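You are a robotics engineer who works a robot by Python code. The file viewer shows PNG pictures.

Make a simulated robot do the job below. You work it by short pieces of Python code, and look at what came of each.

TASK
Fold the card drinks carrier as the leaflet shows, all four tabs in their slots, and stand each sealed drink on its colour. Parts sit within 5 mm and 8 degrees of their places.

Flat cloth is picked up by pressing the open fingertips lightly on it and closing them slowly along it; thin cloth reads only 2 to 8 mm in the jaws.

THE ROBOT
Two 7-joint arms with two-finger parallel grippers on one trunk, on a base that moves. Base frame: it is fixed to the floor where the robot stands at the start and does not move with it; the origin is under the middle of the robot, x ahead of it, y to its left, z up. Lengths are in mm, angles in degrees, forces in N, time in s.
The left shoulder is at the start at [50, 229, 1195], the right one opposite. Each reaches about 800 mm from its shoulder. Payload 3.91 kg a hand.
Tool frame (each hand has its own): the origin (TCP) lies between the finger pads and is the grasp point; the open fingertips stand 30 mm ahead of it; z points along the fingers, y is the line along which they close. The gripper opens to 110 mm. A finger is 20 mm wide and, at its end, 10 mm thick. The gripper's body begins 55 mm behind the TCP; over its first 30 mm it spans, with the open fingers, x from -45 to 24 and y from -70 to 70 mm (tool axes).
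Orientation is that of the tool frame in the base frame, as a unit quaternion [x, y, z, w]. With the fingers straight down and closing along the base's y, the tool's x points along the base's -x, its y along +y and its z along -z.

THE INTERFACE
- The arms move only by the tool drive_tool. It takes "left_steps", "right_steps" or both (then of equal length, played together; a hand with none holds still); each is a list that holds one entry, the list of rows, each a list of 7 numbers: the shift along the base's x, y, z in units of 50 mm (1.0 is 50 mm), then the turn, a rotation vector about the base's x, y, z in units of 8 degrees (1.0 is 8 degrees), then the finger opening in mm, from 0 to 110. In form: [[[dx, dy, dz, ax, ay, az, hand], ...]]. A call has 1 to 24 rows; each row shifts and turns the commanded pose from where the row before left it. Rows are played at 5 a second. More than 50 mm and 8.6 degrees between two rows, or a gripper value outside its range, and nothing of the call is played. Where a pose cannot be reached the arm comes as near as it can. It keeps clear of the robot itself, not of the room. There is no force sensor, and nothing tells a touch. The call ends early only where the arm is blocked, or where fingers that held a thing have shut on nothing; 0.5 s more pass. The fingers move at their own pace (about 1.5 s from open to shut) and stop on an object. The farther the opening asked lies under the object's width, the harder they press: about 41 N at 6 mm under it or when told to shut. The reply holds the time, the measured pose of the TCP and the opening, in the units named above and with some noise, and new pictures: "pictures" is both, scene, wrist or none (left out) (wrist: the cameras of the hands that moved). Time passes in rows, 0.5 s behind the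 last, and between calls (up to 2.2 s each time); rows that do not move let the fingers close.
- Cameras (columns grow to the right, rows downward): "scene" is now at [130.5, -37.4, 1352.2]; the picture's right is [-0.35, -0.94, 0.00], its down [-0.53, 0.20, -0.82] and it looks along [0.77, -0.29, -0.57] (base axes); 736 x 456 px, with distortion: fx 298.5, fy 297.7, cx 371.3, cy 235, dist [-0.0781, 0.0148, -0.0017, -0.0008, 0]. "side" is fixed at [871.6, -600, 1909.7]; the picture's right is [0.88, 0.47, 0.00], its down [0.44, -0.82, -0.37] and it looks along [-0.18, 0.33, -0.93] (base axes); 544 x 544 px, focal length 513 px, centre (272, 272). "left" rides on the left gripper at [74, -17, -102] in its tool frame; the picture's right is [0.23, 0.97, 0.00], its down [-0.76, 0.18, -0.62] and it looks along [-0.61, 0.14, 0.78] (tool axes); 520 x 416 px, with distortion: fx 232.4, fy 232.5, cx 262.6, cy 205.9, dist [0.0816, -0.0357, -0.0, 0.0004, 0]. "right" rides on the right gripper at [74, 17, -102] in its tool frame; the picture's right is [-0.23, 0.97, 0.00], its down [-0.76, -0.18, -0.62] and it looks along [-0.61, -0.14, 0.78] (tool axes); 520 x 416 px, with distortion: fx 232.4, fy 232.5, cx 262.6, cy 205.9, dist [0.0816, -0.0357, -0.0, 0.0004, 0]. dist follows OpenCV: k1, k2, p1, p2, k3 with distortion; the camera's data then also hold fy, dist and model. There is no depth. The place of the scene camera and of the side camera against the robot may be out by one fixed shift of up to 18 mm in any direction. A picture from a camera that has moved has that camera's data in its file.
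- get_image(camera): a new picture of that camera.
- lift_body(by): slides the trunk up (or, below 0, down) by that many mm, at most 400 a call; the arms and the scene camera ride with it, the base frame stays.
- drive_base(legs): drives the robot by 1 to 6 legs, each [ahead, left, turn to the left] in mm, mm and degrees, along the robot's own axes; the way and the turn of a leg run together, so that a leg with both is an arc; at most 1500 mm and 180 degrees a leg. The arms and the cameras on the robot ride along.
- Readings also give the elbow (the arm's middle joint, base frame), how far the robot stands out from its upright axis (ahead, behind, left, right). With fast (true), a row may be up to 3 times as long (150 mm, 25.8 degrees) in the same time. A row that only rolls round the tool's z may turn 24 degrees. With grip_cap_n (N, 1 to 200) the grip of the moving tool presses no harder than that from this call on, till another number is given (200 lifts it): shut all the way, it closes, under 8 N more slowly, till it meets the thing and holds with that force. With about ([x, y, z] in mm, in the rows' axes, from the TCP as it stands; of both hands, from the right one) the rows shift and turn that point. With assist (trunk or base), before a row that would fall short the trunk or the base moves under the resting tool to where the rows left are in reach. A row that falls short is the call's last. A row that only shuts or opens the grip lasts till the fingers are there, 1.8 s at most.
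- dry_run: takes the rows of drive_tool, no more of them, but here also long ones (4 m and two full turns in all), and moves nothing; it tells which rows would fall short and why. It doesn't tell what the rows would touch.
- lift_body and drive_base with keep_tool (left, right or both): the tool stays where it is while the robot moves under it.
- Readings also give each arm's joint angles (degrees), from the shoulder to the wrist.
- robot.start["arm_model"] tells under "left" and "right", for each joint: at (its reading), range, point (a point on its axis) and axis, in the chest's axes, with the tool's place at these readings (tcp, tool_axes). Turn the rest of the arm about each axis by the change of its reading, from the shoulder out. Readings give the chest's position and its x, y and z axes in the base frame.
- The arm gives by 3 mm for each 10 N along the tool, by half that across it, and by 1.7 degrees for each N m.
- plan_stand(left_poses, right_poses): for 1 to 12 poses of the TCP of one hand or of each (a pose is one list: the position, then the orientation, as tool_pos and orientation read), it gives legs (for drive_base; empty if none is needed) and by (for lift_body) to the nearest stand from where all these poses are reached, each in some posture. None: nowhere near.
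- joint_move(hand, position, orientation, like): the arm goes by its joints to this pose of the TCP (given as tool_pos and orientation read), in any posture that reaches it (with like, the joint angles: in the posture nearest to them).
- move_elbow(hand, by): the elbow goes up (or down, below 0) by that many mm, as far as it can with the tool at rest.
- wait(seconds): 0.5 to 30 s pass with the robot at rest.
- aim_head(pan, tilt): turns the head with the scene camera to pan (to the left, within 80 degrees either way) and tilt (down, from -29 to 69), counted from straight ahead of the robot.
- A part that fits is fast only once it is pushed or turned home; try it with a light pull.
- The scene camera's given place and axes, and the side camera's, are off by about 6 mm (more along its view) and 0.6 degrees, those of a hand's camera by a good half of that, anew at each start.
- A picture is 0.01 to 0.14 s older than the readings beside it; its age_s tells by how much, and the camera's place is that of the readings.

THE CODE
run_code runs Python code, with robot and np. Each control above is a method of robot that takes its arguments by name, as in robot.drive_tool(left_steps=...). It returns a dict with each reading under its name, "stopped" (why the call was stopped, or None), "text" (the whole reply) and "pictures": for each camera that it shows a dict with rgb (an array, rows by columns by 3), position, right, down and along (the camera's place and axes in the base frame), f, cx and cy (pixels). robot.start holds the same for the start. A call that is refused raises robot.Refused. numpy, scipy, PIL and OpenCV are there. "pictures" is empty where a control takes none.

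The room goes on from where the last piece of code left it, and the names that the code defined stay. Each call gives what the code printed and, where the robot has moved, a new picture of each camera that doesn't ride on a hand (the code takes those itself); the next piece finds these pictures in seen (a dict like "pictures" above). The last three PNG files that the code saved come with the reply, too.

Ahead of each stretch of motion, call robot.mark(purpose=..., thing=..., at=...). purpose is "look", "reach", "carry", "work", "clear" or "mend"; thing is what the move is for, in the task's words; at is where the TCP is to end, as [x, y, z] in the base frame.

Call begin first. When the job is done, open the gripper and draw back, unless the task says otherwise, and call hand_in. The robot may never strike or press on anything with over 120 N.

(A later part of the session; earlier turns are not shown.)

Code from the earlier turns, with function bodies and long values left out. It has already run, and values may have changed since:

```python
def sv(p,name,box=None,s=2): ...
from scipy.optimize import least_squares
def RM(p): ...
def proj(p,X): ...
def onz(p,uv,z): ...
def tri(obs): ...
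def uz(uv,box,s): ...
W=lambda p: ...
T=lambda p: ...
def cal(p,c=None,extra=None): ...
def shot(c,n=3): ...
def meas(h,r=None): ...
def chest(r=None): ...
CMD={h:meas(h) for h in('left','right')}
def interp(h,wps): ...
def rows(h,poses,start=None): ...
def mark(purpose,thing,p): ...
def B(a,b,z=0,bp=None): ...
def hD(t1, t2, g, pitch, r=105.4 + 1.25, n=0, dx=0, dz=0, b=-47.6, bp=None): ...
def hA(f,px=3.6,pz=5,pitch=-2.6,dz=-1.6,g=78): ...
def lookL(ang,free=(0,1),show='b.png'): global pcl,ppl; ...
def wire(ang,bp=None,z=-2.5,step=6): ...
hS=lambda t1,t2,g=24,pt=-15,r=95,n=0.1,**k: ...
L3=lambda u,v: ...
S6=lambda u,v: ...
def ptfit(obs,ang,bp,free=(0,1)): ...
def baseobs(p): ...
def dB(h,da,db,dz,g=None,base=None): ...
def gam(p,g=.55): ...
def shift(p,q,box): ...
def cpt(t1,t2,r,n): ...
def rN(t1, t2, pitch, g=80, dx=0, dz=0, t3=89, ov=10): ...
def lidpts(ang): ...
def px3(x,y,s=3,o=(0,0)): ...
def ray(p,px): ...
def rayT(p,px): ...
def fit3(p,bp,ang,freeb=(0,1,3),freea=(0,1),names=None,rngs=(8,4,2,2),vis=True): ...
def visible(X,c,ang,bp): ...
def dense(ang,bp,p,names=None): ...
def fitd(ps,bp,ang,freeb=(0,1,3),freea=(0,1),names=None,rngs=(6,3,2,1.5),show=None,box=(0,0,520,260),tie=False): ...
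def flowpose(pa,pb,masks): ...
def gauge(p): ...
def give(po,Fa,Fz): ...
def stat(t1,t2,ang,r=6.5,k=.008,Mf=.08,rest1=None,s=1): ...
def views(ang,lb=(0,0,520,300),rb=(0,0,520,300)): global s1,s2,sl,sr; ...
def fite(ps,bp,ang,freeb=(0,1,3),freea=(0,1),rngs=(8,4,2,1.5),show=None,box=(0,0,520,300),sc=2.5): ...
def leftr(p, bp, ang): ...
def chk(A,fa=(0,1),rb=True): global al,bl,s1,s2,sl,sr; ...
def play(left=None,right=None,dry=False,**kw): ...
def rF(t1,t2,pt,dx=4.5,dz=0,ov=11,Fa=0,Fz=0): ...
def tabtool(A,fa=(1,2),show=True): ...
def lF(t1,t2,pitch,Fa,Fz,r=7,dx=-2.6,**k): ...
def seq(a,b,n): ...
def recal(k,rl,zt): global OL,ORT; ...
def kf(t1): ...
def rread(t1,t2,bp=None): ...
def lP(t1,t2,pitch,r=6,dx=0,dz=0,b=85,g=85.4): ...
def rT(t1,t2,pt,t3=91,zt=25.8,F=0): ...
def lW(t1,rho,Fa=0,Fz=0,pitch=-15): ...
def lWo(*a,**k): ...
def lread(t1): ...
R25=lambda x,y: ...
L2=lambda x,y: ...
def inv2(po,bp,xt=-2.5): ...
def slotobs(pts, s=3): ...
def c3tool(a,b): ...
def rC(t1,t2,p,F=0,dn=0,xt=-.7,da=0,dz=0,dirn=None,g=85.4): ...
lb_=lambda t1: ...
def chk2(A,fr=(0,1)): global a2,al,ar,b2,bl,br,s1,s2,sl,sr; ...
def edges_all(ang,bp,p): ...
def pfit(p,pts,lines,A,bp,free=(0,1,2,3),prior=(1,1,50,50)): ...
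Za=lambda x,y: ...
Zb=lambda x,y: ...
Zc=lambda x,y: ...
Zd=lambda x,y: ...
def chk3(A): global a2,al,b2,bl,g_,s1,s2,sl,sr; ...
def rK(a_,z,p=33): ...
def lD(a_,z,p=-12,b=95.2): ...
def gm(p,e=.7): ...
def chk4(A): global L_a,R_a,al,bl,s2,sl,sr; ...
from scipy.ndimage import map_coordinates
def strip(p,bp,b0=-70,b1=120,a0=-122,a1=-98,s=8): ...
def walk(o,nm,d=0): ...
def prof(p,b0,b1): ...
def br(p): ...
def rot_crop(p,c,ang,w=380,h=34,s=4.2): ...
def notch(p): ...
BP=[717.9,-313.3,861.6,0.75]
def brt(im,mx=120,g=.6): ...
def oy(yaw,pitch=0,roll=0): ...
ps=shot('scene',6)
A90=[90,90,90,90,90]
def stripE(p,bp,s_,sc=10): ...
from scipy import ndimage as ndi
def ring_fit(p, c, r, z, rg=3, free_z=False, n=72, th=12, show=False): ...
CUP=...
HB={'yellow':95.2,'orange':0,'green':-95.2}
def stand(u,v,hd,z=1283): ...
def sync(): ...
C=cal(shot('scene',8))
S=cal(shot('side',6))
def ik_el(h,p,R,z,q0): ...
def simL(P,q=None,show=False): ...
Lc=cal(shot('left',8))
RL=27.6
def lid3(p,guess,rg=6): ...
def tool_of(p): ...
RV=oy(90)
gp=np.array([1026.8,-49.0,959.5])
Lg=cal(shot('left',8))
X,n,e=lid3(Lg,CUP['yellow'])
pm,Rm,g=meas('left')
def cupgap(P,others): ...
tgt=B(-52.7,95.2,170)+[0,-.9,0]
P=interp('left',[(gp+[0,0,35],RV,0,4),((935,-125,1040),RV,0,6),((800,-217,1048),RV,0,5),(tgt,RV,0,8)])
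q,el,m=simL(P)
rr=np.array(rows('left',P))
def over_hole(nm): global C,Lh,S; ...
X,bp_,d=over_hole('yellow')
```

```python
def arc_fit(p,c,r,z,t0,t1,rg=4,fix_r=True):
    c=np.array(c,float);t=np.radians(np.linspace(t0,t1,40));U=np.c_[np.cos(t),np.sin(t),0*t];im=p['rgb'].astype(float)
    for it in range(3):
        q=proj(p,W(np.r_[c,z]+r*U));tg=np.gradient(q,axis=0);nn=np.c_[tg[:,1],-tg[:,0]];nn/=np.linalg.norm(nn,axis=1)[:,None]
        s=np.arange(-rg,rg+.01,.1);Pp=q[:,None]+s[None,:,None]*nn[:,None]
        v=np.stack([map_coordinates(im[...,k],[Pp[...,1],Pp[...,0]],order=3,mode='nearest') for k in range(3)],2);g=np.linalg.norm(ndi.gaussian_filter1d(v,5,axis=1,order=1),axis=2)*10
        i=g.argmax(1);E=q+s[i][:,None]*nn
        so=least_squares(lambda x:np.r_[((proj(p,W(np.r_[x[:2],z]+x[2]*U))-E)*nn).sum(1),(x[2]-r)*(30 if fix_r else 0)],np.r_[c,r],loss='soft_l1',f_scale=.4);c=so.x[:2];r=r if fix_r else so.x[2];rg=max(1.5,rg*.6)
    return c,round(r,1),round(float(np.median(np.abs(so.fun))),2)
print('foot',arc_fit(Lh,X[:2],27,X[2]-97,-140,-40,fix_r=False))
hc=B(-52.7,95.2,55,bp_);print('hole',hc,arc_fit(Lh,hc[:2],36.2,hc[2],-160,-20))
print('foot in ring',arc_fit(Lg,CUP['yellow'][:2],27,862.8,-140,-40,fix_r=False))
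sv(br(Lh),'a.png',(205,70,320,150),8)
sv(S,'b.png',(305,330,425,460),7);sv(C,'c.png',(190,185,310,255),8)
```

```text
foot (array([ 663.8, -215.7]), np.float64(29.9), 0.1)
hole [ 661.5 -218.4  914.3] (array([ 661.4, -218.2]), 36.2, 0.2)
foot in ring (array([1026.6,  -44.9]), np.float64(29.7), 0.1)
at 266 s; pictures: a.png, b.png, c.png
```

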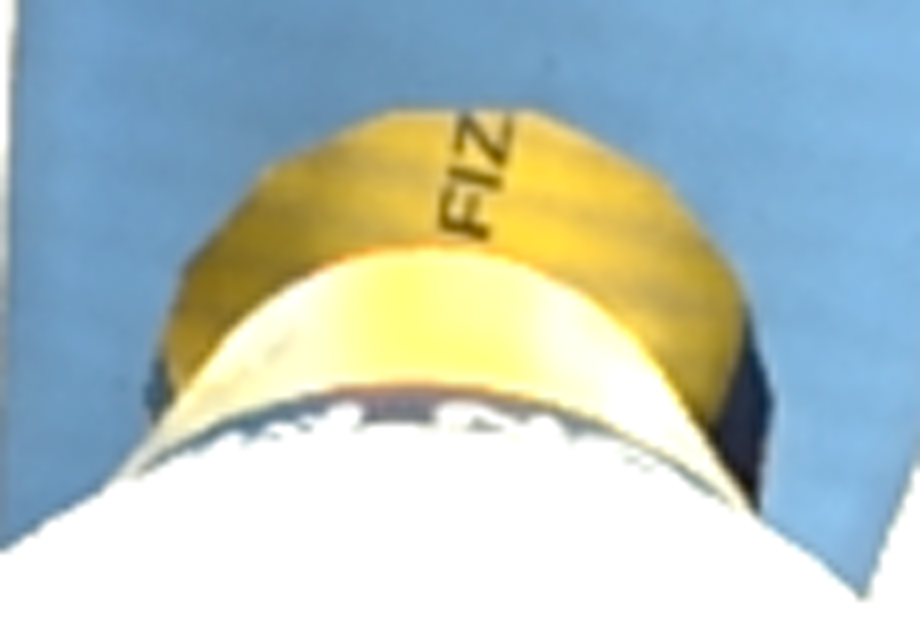

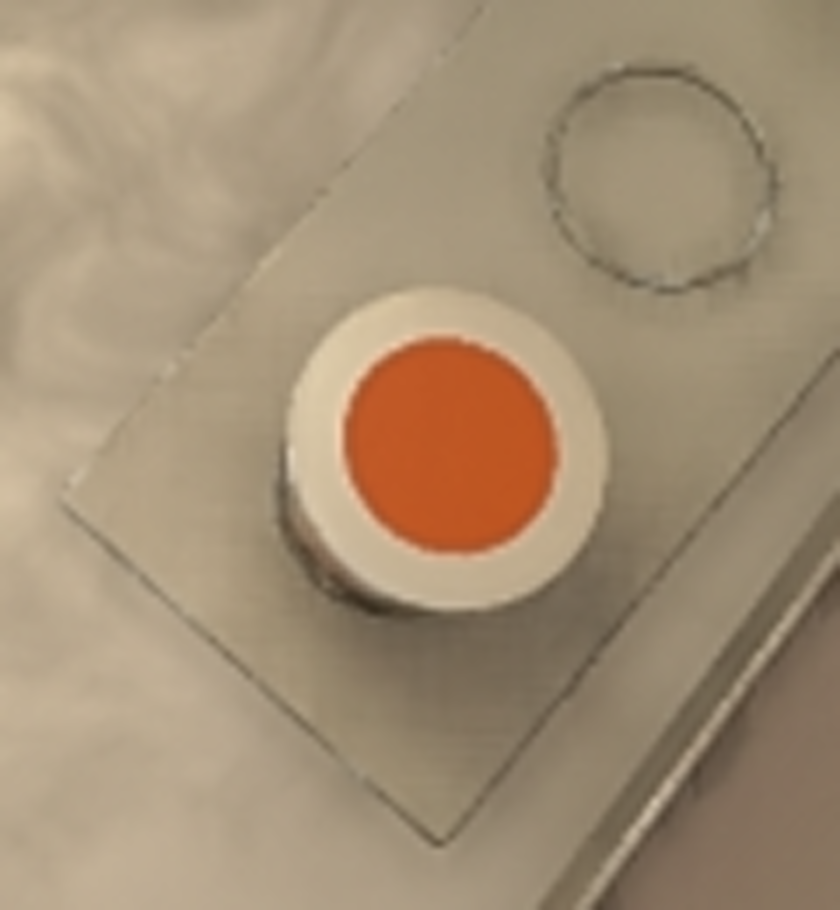

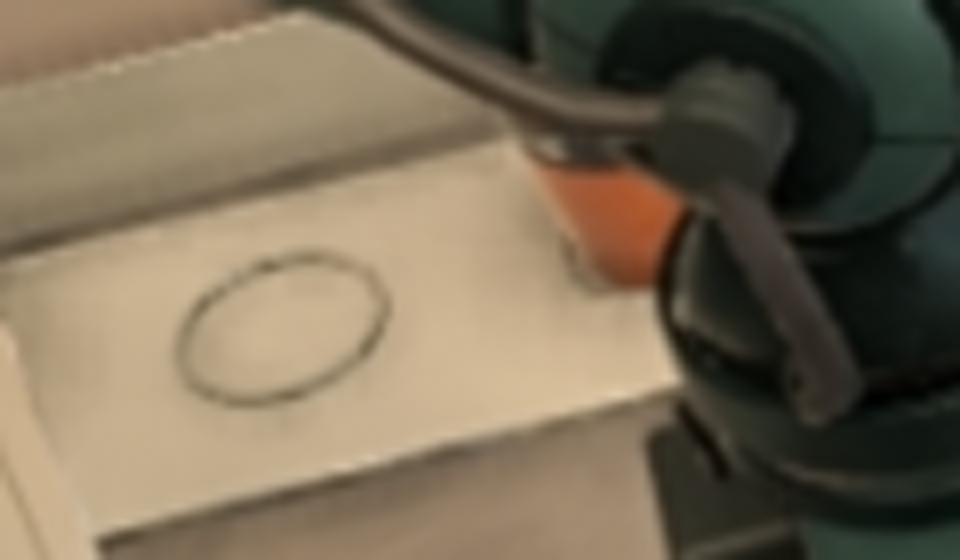

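```python
c0=CMD['left'][0].copy();t1=np.r_[c0[:2]+[-2.4,.6],968.]
play(left=interp('left',[(np.r_[t1[:2],1016],RV,0,3),(t1,RV,0,6)]))
X,bp_,d=over_hole('yellow')
sv(br(Lh),'c.png',(190,70,335,170),7)
```

```text
left tcp [ 661.1 -219.5  967.1] err [-0.4 -0.4 -0.9] rot [ 0.3 -0.1 -0.3] g 82.9 q [  96   54 -124  128 -107   65   31] elb [ 786.   22. 1293.]
['left'] bp [714.83, -311.64, 859.28, 0.69] ang [90.0, 90.0, 90.0] th 180.0 89 0.17
['side'] bp [717.8, -312.89, 861.6, 0.54] ang [90.0, 90.0, 90.0] th 180.0 220 0.23
lid [ 661.7 -217.8  968. ] 72 0.1 in tool [-1.7 -0.6 -0.9] lid - hole [  0.7  -0.7 108.7] vs BP [ -2.3   1.  106.4]
at 268 s; pictures: scene, side, a.png, b.png, c.png
```

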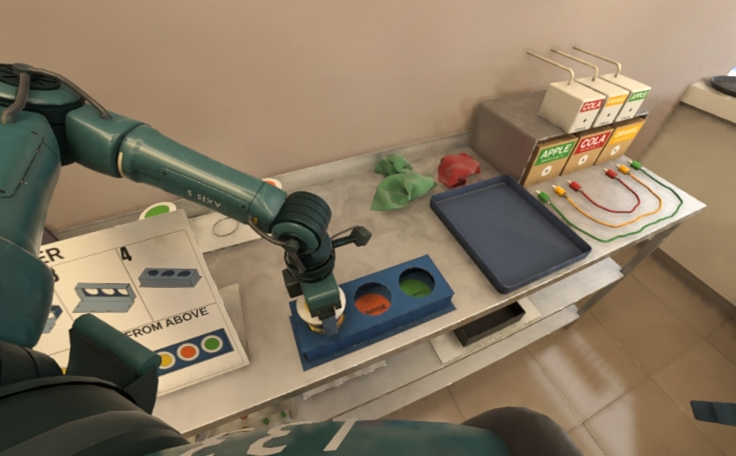

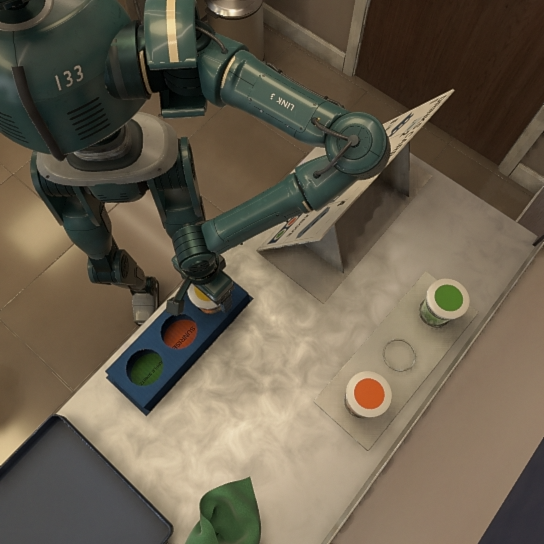

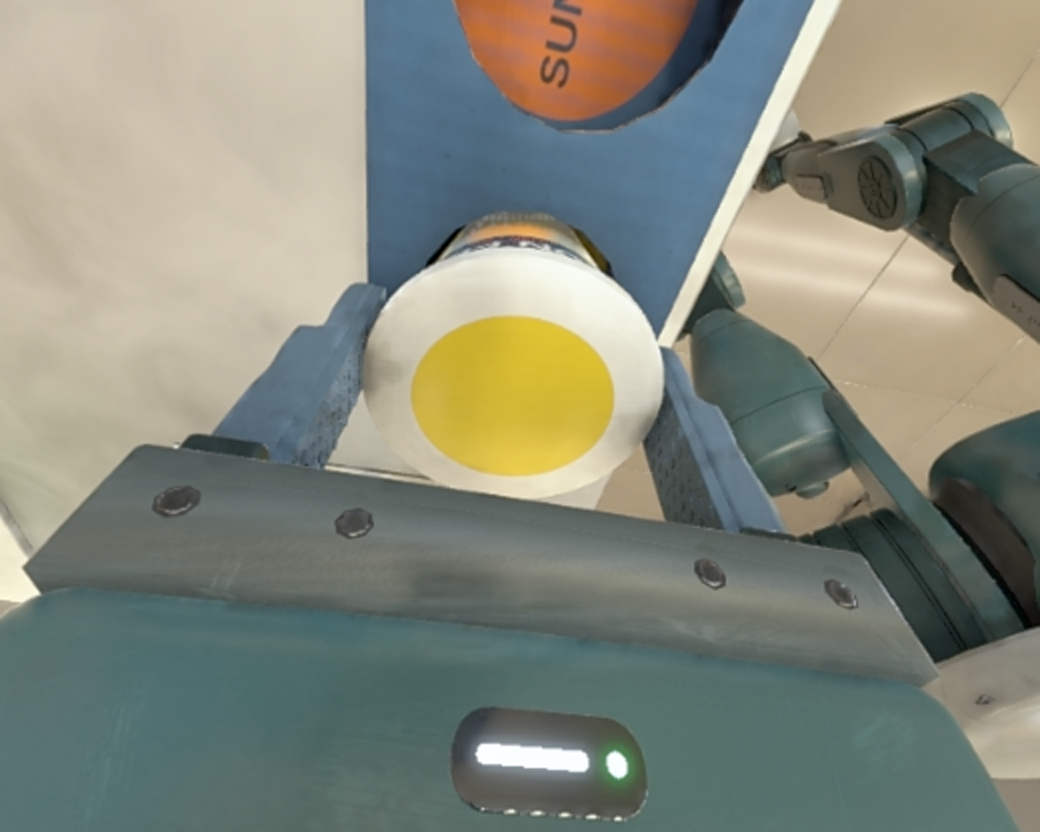

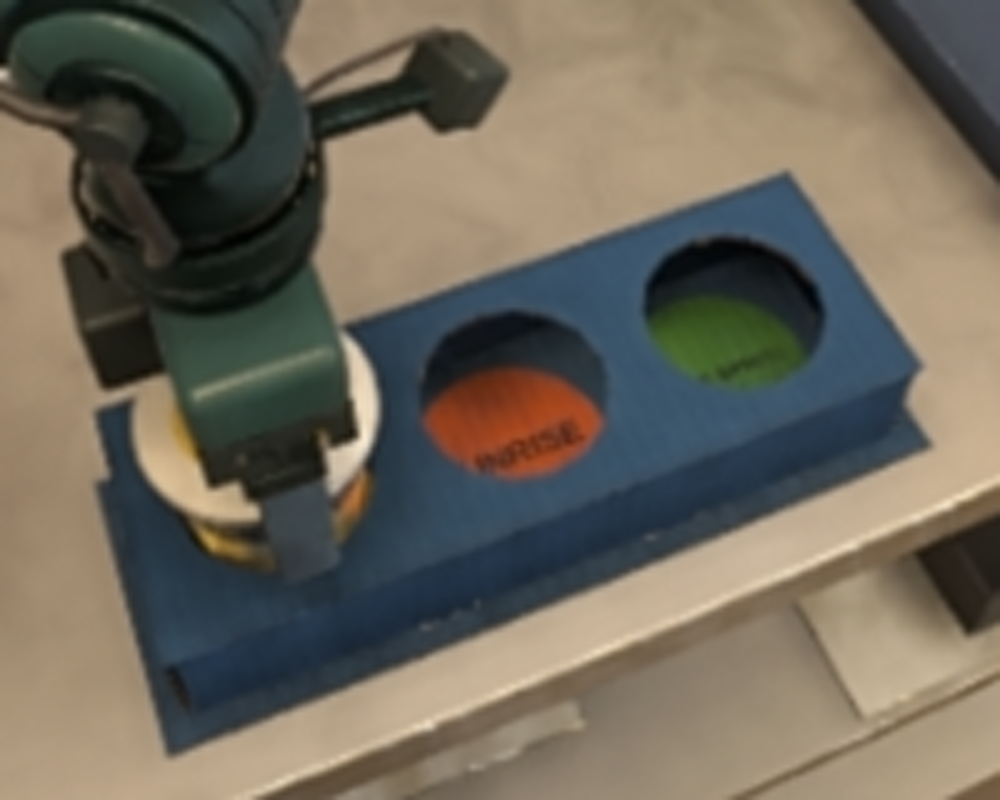

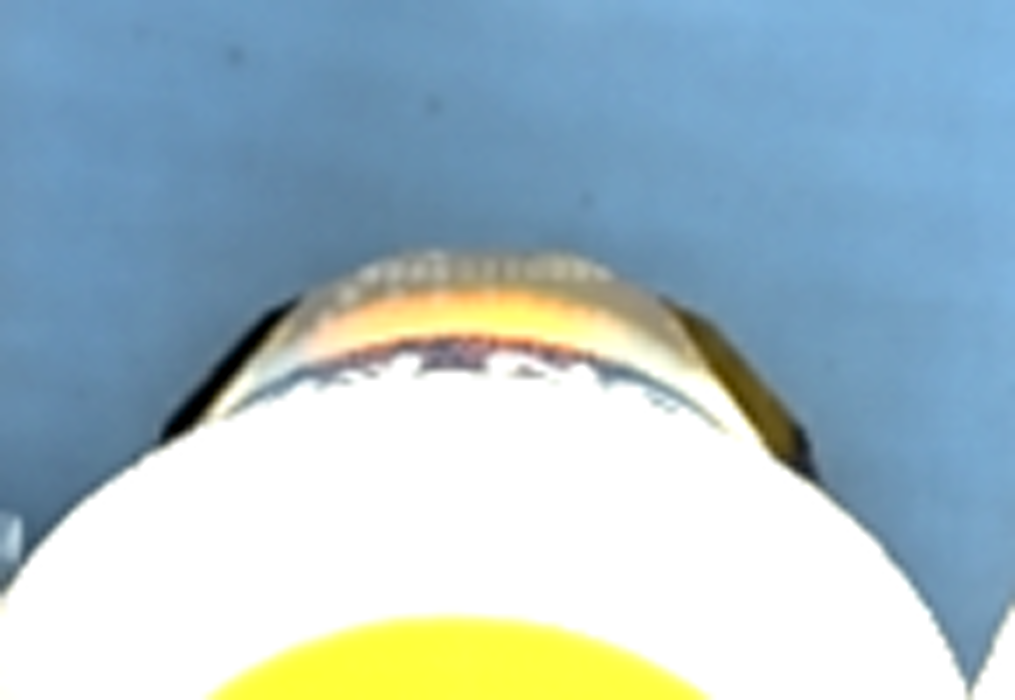

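```python
t2=t1+[-.6,.5,-10.5]
play(left=interp('left',[(t2,RV,0,4)]))
X,bp_,d=over_hole('yellow')
import os;os.remove('a.png')
```

```text
left tcp [ 659.5 -218.3  956.1] err [-1.4  0.3 -1.4] rot [ 0.3 -0.1 -0.3] g 82.9 q [  94   54 -125  127 -108   64   32] elb [ 786.   18. 1285.]
['left'] bp [714.19, -311.92, 859.23, 0.68] ang [90.0, 90.0, 90.0] th 180.0 90 0.22
['side'] bp [717.8, -313.13, 861.6, 0.52] ang [90.0, 90.0, 90.0] th 180.0 220 0.23
lid [ 660.4 -217.3  956.8] 72 0.05 in tool [-1.  -0.9 -0.7] lid - hole [ 0.   0.  97.5] vs BP [-3.5  1.5 95.2]
at 269 s; pictures: scene, side, b.png
```

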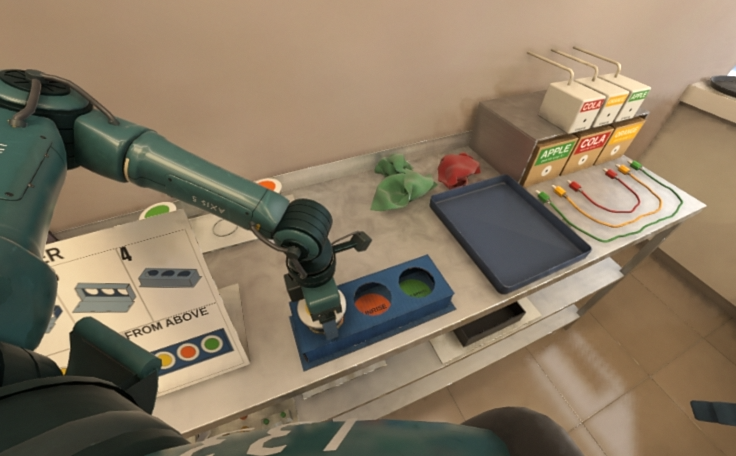

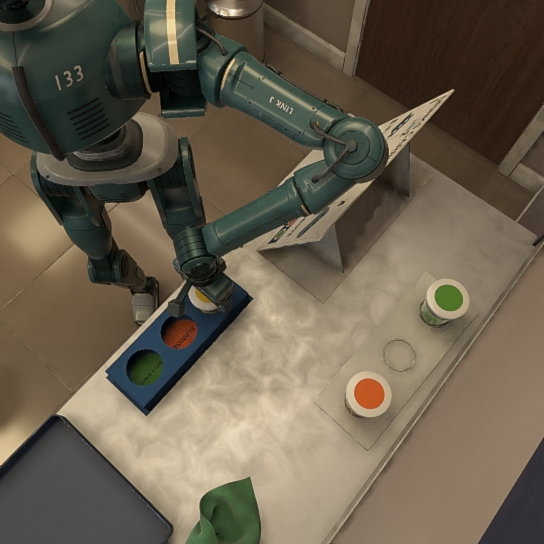

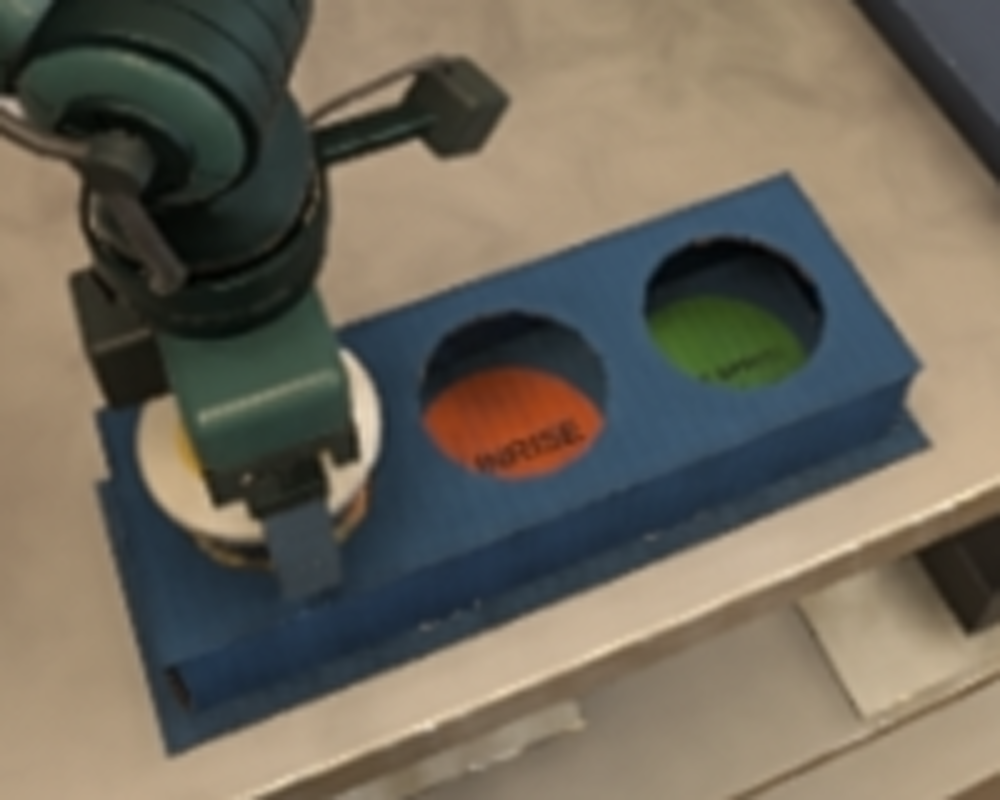

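```python
Lprev=Lh
t3=t2+[0,0,-4]
play(left=interp('left',[(t3,RV,0,2)]))
X,bp_,d=over_hole('yellow');os.remove('a.png');os.remove('b.png')
def lidcam(p,g): 
    X=lid3(p,g)[0];return RM(p)@(W(X)-p['position'])
print(lidcam(Lg,CUP['yellow']),lidcam(Lprev,t2),lidcam(Lh,t3))
```

```text
left tcp [ 661.5 -218.1  955. ] err [0.6 0.5 1.5] rot [ 0.3 -0.1 -0.3] g 82.9 q [  92   55 -122  127 -109   66   31] elb [ 783.   21. 1273.]
['left'] bp [715.06, -312.47, 859.33, 0.65] ang [90.0, 90.0, 90.0] th 180.0 88 0.19
['side'] bp [717.85, -313.18, 861.6, 0.53] ang [90.0, 90.0, 90.0] th 180.0 220 0.25
lid [ 661.4 -217.6  953.8] 72 0.1 in tool [-0.4  0.1  1.2] lid - hole [ 0.1  0.2 94.5] vs BP [-2.5  1.2 92.2]
[ -3.6  -1.5 127.9] [ -3.6  -1.6 127.8] [ -3.6  -1.6 127.9]
at 270 s; pictures: scene, side
```

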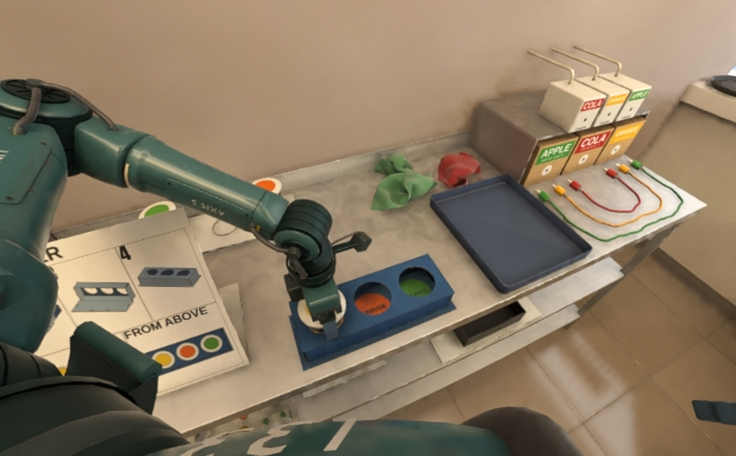

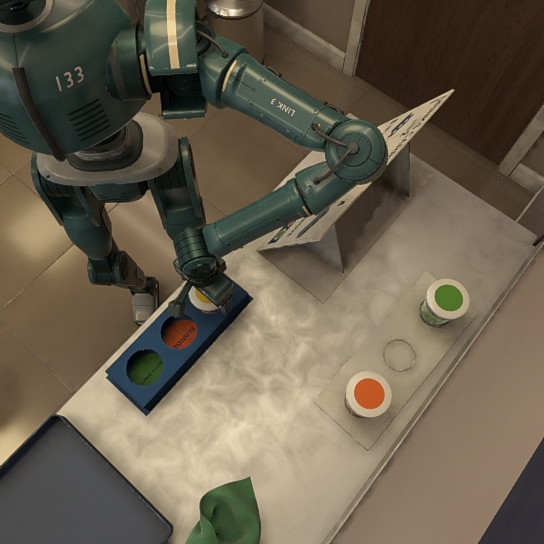

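```python
X,res=tri([(S,uz((662,178),(305,330),7)),(C,uz((284,329),(190,185),8))]);print('ring',T(X),res)
for z in(859,862,865,868): print(z,T(onz(S,uz((662,178),(305,330),7),z)))
Cp=cal(ps);t=np.linspace(0,2*np.pi,60);U=np.c_[np.cos(t),np.sin(t),0*t]
for h in(92,95,98,101): print(h,arc_fit(Cp,[1028,-47.3],27.5,959.3-h,150,230,rg=2),arc_fit(Lg,CUP['yellow'][:2],27.5,959.8-h,-130,-50))
print(ring_fit(Cp,CUP['yellow'][:2],27.6,959.3))
sv(br(Lh),'c.png',(150,50,375,250),4.5)
```

```text
ring [1028.5  -47.9  861.7] [1.0, 1.0]
859 [1028.6  -45.9  859. ]
862 [1028.5  -46.9  862. ]
865 [1028.4  -47.9  865. ]
868 [1028.3  -48.9  868. ]
92 (array([1029. ,  -47.5]), 27.5, 0.18) (array([1027.1,  -48.6]), 27.5, 0.11)
95 (array([1023.4,  -48.4]), 27.5, 0.12) (array([1026.9,  -47.8]), 27.5, 0.11)
98 (array([1027.2,  -47.4]), 27.5, 0.1) (array([1026.7,  -47.1]), 27.5, 0.19)
101 (array([1031.1,  -46.5]), 27.5, 0.11) (array([1026.4,  -46.3]), 27.5, 0.18)
(array([1027.3,  -47.3]), np.float64(27.389524396414185), 72, 0.036786532980931735)
at 270 s; pictures: c.png
```

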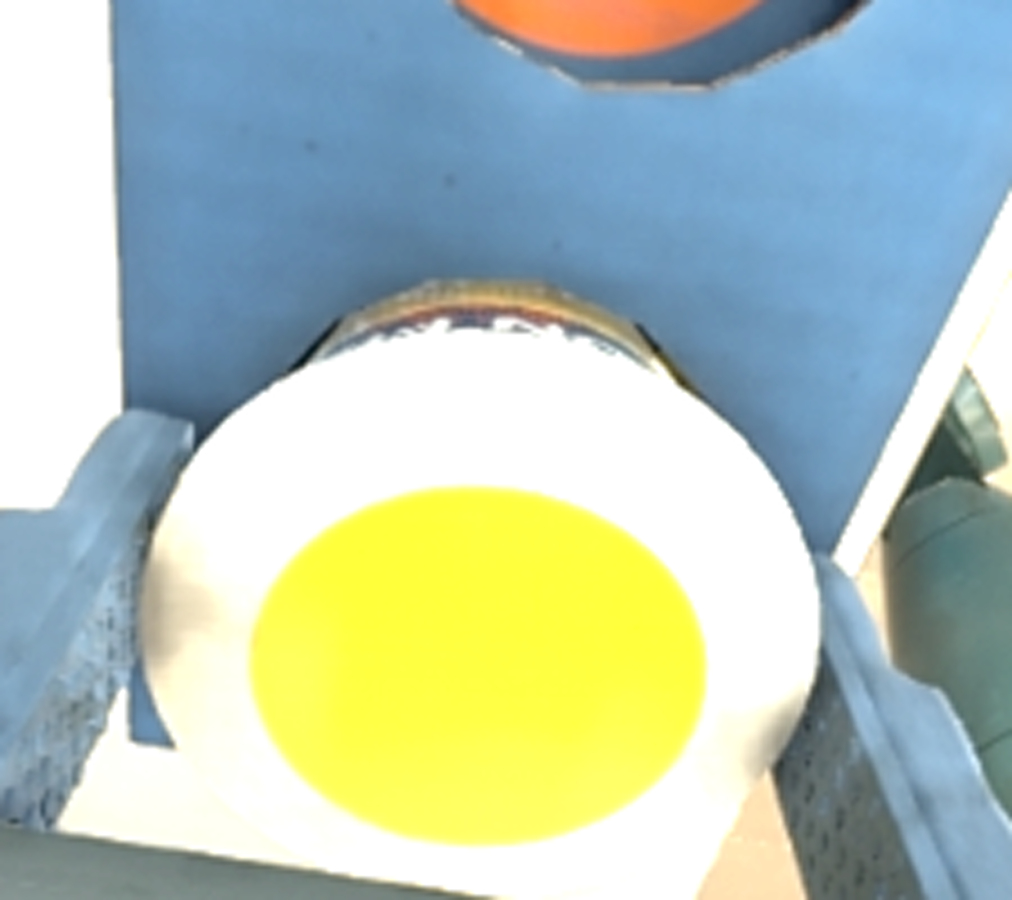

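```python
def release_and_go(nm,nxt):
    p=CMD['left'][0].copy()
    mark('clear',nm+' sealed drink',p+[0,0,55])
    play(left=[(p,RV,102)])
    X,bp_,d=over_hole(nm);os.remove('b.png')
    assert np.hypot(*d[:2])<3 and 90<d[2]<99
    if nxt is None: return
    tgt=CUP[nxt]+[-.3,-1.3,56]
    n1=int(np.ceil(np.linalg.norm(p[:2]-[850,-225])/34));n2=int(np.ceil(np.linalg.norm(tgt[:2]-[850,-225])/30))+1
    P=interp('left',[(p+[0,0,50],RV,106,4),((850,-225,1040),RV,110,n1),(tgt,RV,110,n2)])
    q,el,m=simL(P);print(m,np.linalg.norm(np.array(rows('left',P))[:,:3],axis=1).round(2));assert m[1]>105 and m[2]>45
    mark('reach',nxt+' sealed drink',tgt-[0,0,55])
    play(left=P);print(chest()[0])
    global Lc
    Lc=cal(shot('left',8));X,n,e=lid3(Lc,CUP[nxt]);pm,Rm,g=meas('left');print(X,n,e,'in tool',Rm.inv().apply(X-pm),'cam',lidcam(Lc,X));sv(gm(Lc),'a.png',None,1.6)
    return X
GC=lidcam(Lg,CUP['yellow'])
X=release_and_go('yellow','orange')
S=cal(shot('side',6));bs,_=fite(S,BP,A90,(0,1,3),(),rngs=(3,2,1.5));print(ring_fit(S,B(-52.7,95.2)[:2],27.6,956.3),B(-52.7,95.2,0,bs))
```

```text
left tcp [ 661.5 -218.1  955. ] err [0.6 0.5 1.5] rot [ 0.3 -0.1 -0.3] g 101.8 q [  92   55 -122  127 -109   66   31] elb [ 783.   21. 1273.]
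['left'] bp [715.12, -312.42, 859.26, 0.62] ang [90.0, 90.0, 90.0] th 180.0 89 0.18
['side'] bp [717.84, -313.23, 861.6, 0.53] ang [90.0, 90.0, 90.0] th 180.0 223 0.25
lid [ 661.5 -217.7  953.7] 72 0.1 in tool [-0.4 -0.   1.3] lid - hole [ 0.1  0.1 94.5] vs BP [-2.4  1.1 92.1]
[ -0.  122.  111.   26.4  47.1  12.8] [0.1 0.3 0.3 0.2 0.3 0.6 0.8 0.8 0.8 0.6 0.6 0.6 0.6 0.6 0.5 0.4 0.3 0.1]
left tcp [1022.2 -172.9 1014.7] err [-1.4  1.4  0.2] rot [ 0.2  0.  -0.2] g 107.8 q [  92   51 -112   48  -75   75  -50] elb [ 786.    1. 1277.]
[ 279.7 -141.1 1280.3]
[1022.6 -173.   960.5] 72 0.09 in tool [ 0.3 -0.4 54.2] cam [ -2.  -36.2 170.5]
['side'] bp [717.68, -313.15, 861.6, 0.63] ang [90.0, 90.0, 90.0] th 180.0 263 0.25
(array([ 663.5, -217.9]), np.float64(27.61284154285335), 72, 0.0037203026828043946) [ 663.9 -218.5  861.6]
at 274 s; pictures: scene, side, a.png
```

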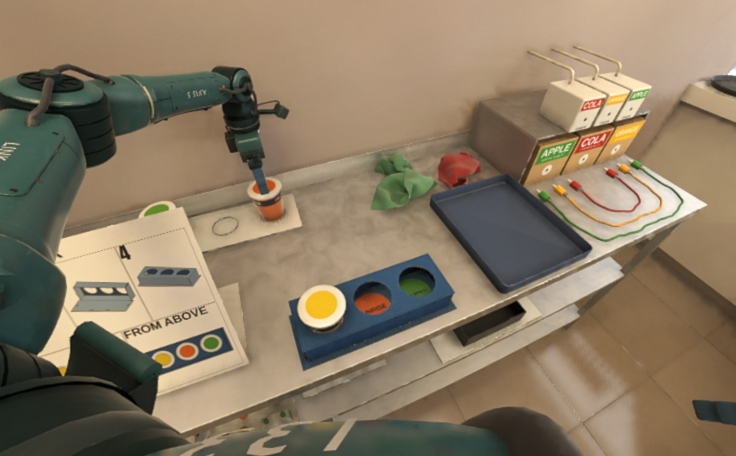

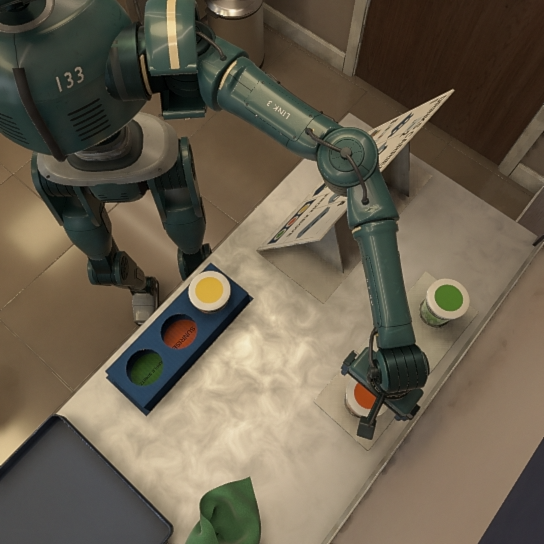

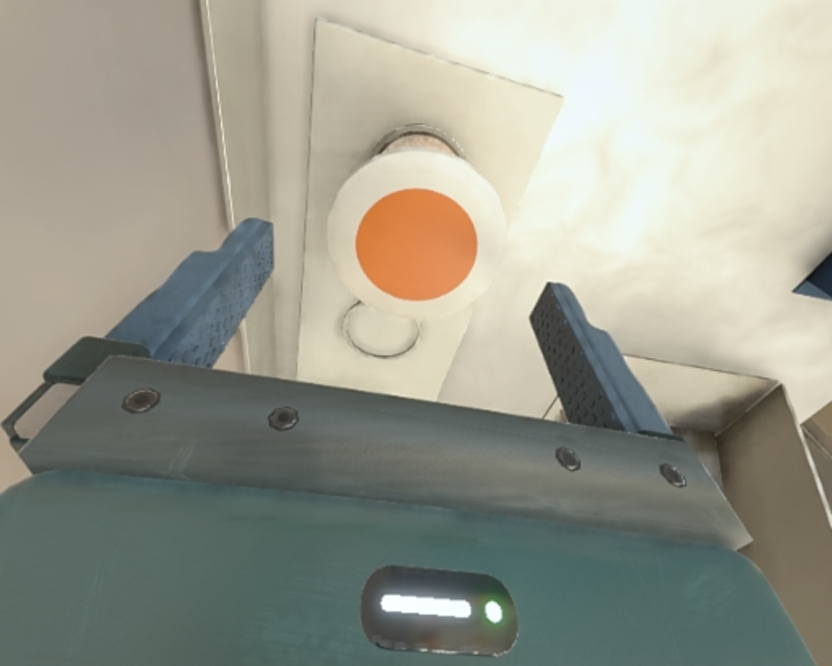

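```python
def grasp(nm,gp):
    global Lg2
    mark('reach',nm+' sealed drink',gp)
    P=interp('left',[(gp+[0,0,24],RV,106,3),(gp,RV,95,3)])+[(gp,RV,0)]
    m=simL(P)[2];print(m);assert m[1]>95
    play(left=P,grip_cap_n=15)
    Lg2=cal(shot('left',8));c=lidcam(Lg2,CUP[nm]);print('lid in cam',c,GC)
    assert 80<meas('left')[2]<85 and np.linalg.norm(c-GC)<4
gp=np.array([1023.7,-174.2,960.2]);grasp('orange',gp)
tgt=B(-52.7,0,168)+[-3,.2,0]
P=interp('left',[(gp+[0,0,30],RV,0,4),((920,-240,1035),RV,0,6),((780,-310,1042),RV,0,5),(tgt,RV,0,7)])
q,el,m=simL(P);print(m,np.linalg.norm(np.array(rows('left',P))[:,:3],axis=1).round(2));assert m[1]>95 and m[2]>45
mark('carry','orange sealed drink (Sunrise)',B(-52.7,0,95))
play(left=P);print(chest()[0])
X,bp_,d=over_hole('orange');print(lidcam(Lh,X))
```

```text
[ -0.  112.3 189.4  27.   41.3  97.3]
left tcp [1022.  -174.5  960.1] err [-1.7 -0.3 -0.1] rot [ 0.2  0.  -0.2] g 82.5 q [  84   47 -111   42  -73   70  -53] elb [ 786.  -18. 1249.]
lid in cam [ -3.7  -1.8 129.2] [ -3.6  -1.5 127.9]
[ -0.  113.9 160.6  38.3  41.8  28.2] [0.1 0.2 0.2 0.2 0.2 0.3 0.5 0.6 0.6 0.5 0.6 0.7 0.7 0.7 0.5 0.4 0.5 0.5 0.4 0.3 0.2 0.1]
left tcp [ 662.1 -313.3 1029.5] err [-0.1  0.5 -0.1] rot [ 0.1 -0.1 -0.2] g 82.5 q [ 101   40 -115  116  -90   70   29] elb [ 782.  -57. 1320.]
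[ 279.  -141.9 1280. ]
['left'] bp [715.17, -312.55, 859.52, 0.63] ang [90.0, 90.0, 90.0] th 180.0 84 0.11
['side'] bp [717.96, -313.13, 861.6, 0.57] ang [90.0, 90.0, 90.0] th 180.0 208 0.24
lid [ 662.6 -312.7 1028.2] 72 0.09 in tool [-0.6 -0.4  1.3] lid - hole [  0.1   0.4 168.7] vs BP [ -2.6   1.3 166.6]
[ -3.8  -1.9 129.4]
at 282 s; pictures: scene, side, a.png, b.png
```

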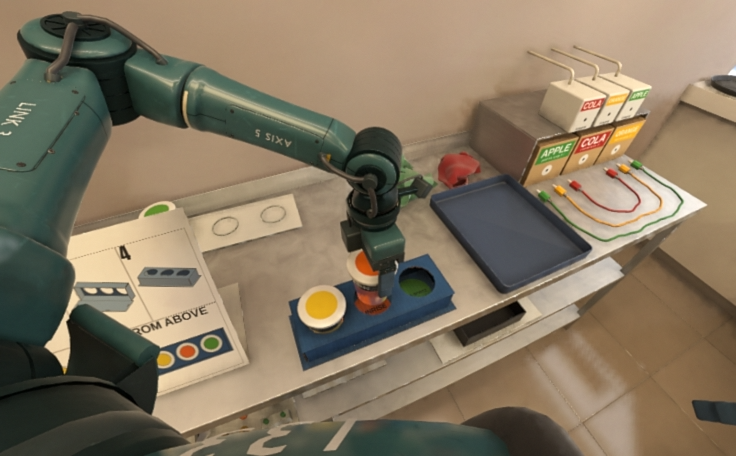

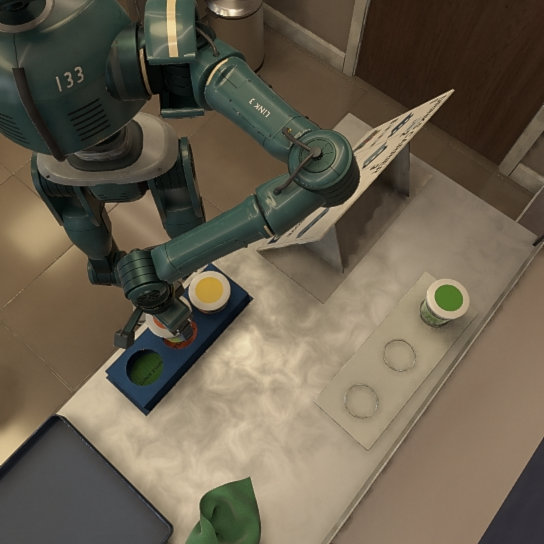

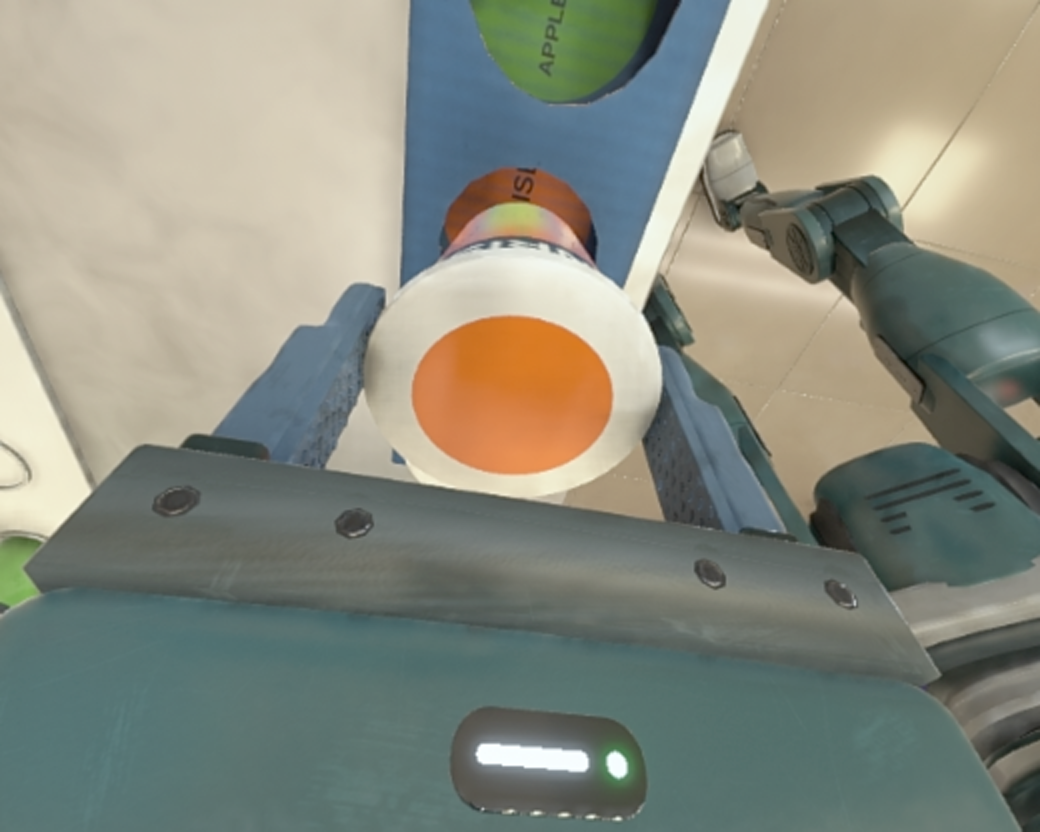

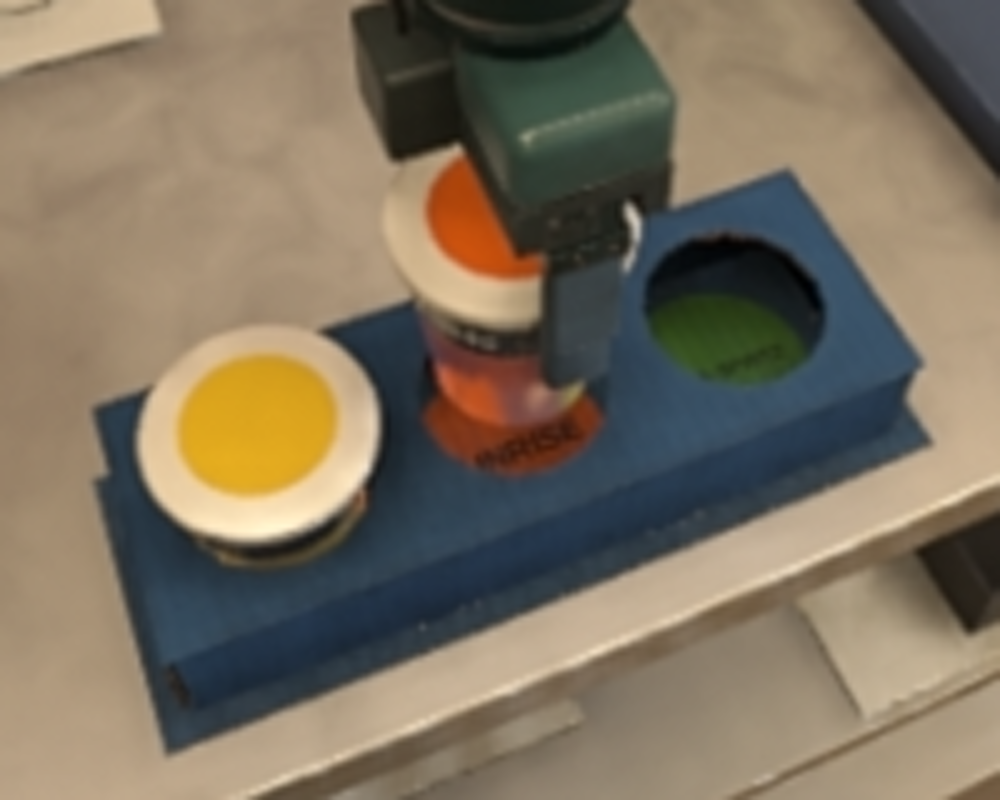

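```python
def setdown(d):
    c0=CMD['left'][0].copy();t=np.r_[c0[:2]-d[:2]+[-.2,.2],c0[2]-(d[2]-93.2)]
    P=interp('left',[(t+[0,0,60],RV,0,3),(t+[0,0,9],RV,0,4),(t,RV,0,4)]);m=simL(P)[2];print(t,m);assert m[1]>95
    play(left=P)
setdown(d);X,bp_,d=over_hole('orange');print(lidcam(Lh,X));os.remove('a.png')
```

```text
[ 661.9 -314.   954.1] [ -0.  151.2 206.5 399.9 111.2  28.2]
left tcp [ 661.1 -315.2  955.5] err [-0.8 -1.1  1.4] rot [ 0.2  0.  -0.2] g 82.5 q [  92   36 -120  111  -99   63   30] elb [ 779.  -78. 1286.]
['left'] bp [714.36, -311.87, 860.46, 0.57] ang [90.0, 90.0, 90.0] th 180.0 98 0.14
['side'] bp [717.94, -312.98, 861.6, 0.57] ang [90.0, 90.0, 90.0] th 180.0 173 0.22
lid [ 660.7 -313.3  955.1] 72 0.1 in tool [-1.9  0.4  0.4] lid - hole [-0.9 -0.9 94.6] vs BP [-4.5  0.7 93.5]
[ -3.8  -1.9 129.2]
at 284 s; pictures: scene, side, b.png
```

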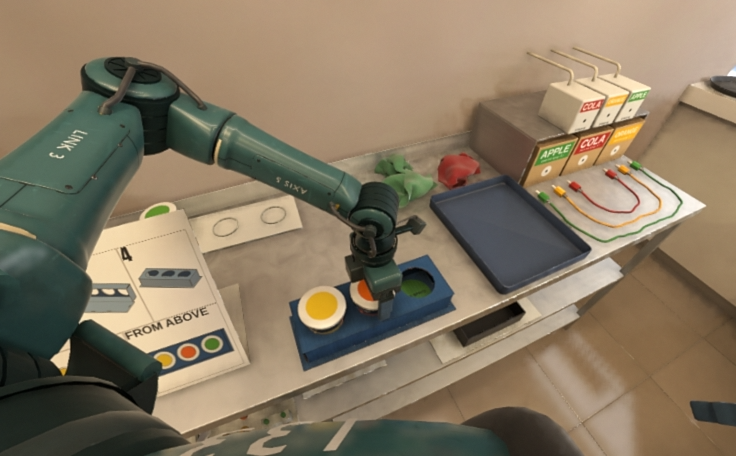

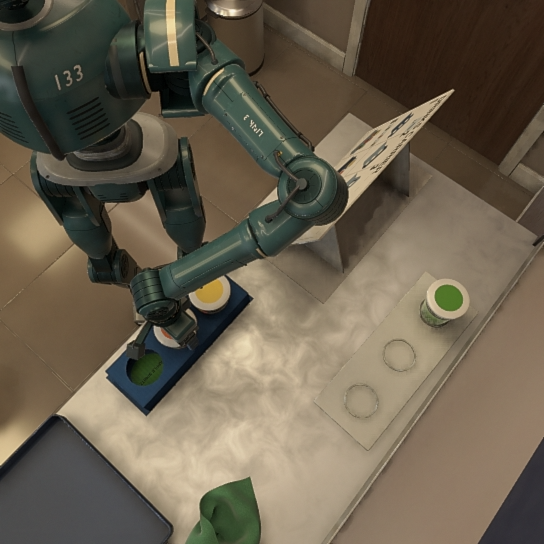

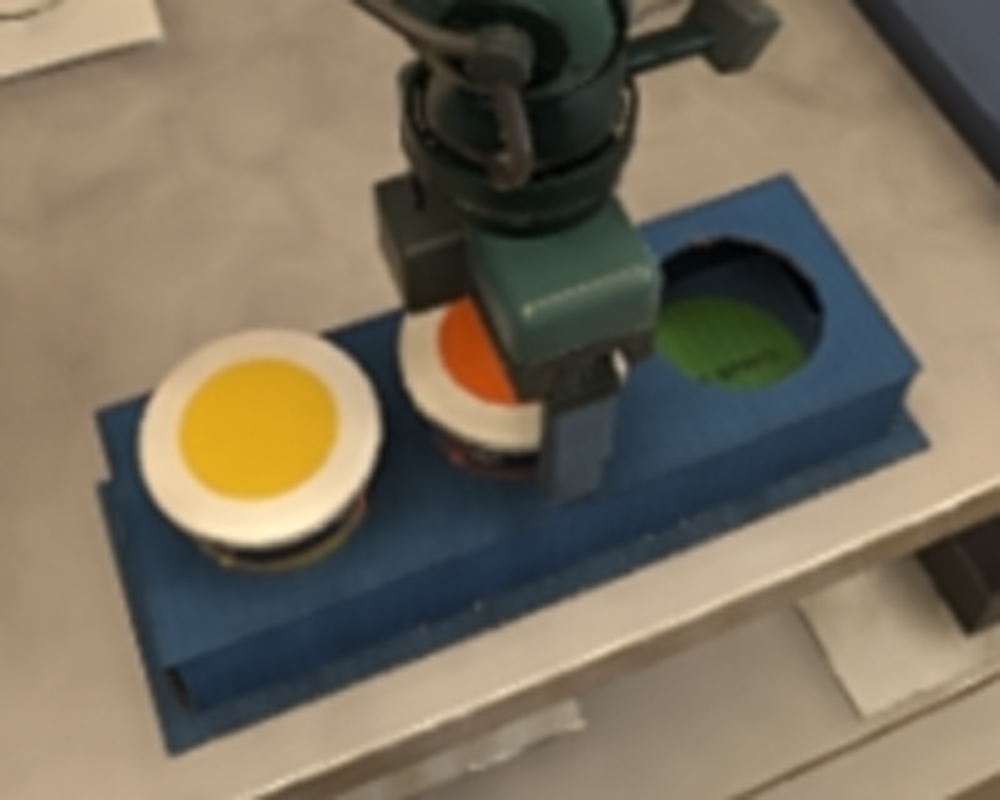

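```python
X=release_and_go('orange','green')
S=cal(shot('side',6));bs,_=fite(S,BP,A90,(0,1,3),(),rngs=(3,2,1.5))
for nm in('yellow','orange'): print(nm,ring_fit(S,B(-52.7,HB[nm])[:2],27.6,956.3),B(-52.7,HB[nm],0,bs))
print(CMD['left'][0])
```

```text
left tcp [ 659.7 -314.9  952.8] err [-2.2 -0.8 -1.3] rot [ 0.2  0.  -0.2] g 101.5 q [  92   36 -120  111  -99   63   31] elb [ 780.  -78. 1287.]
['left'] bp [715.53, -312.43, 858.96, 0.71] ang [90.0, 90.0, 90.0] th 180.0 106 0.09
['side'] bp [717.94, -313.04, 861.6, 0.56] ang [90.0, 90.0, 90.0] th 180.0 173 0.21
lid [ 662.  -312.7  953.5] 72 0.1 in tool [-2.2 -2.2 -0.7] lid - hole [-0.9  0.4 94.5] vs BP [-3.2  1.3 91.9]
[ -0.  142.3  80.8  20.   51.7  29.4] [0.1 0.3 0.3 0.2 0.2 0.5 0.7 0.8 0.8 0.7 0.6 0.5 0.6 0.7 0.7 0.7 0.7 0.7 0.7 0.6 0.5 0.4 0.2 0.1]
left tcp [1029.6   76.2 1015.4] err [-0.4  0.3  0.9] rot [ 0.1 -0.1 -0.4] g 107.7 q [  97   78 -118   52  -76   74  -74] elb [ 749.  140. 1282.]
[ 278.7 -142.6 1279.6]
[1028.    76.7  959.6] 72 0.01 in tool [-0.5  1.7 55.8] cam [ -2.4 -35.1 171.3]
['side'] bp [717.6, -312.97, 861.6, 0.65] ang [90.0, 90.0, 90.0] th 180.0 219 0.25
yellow (array([ 663.5, -217.9]), np.float64(27.62438654871178), 72, 0.08429372924591569) [ 663.8 -218.4  861.6]
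orange (array([ 663.6, -313.7]), np.float64(27.61654033356145), 72, 0.05001578661081464) [ 664.9 -313.6  861.6]
[1030.    75.9 1014.5]
at 290 s; pictures: scene, side, a.png
```

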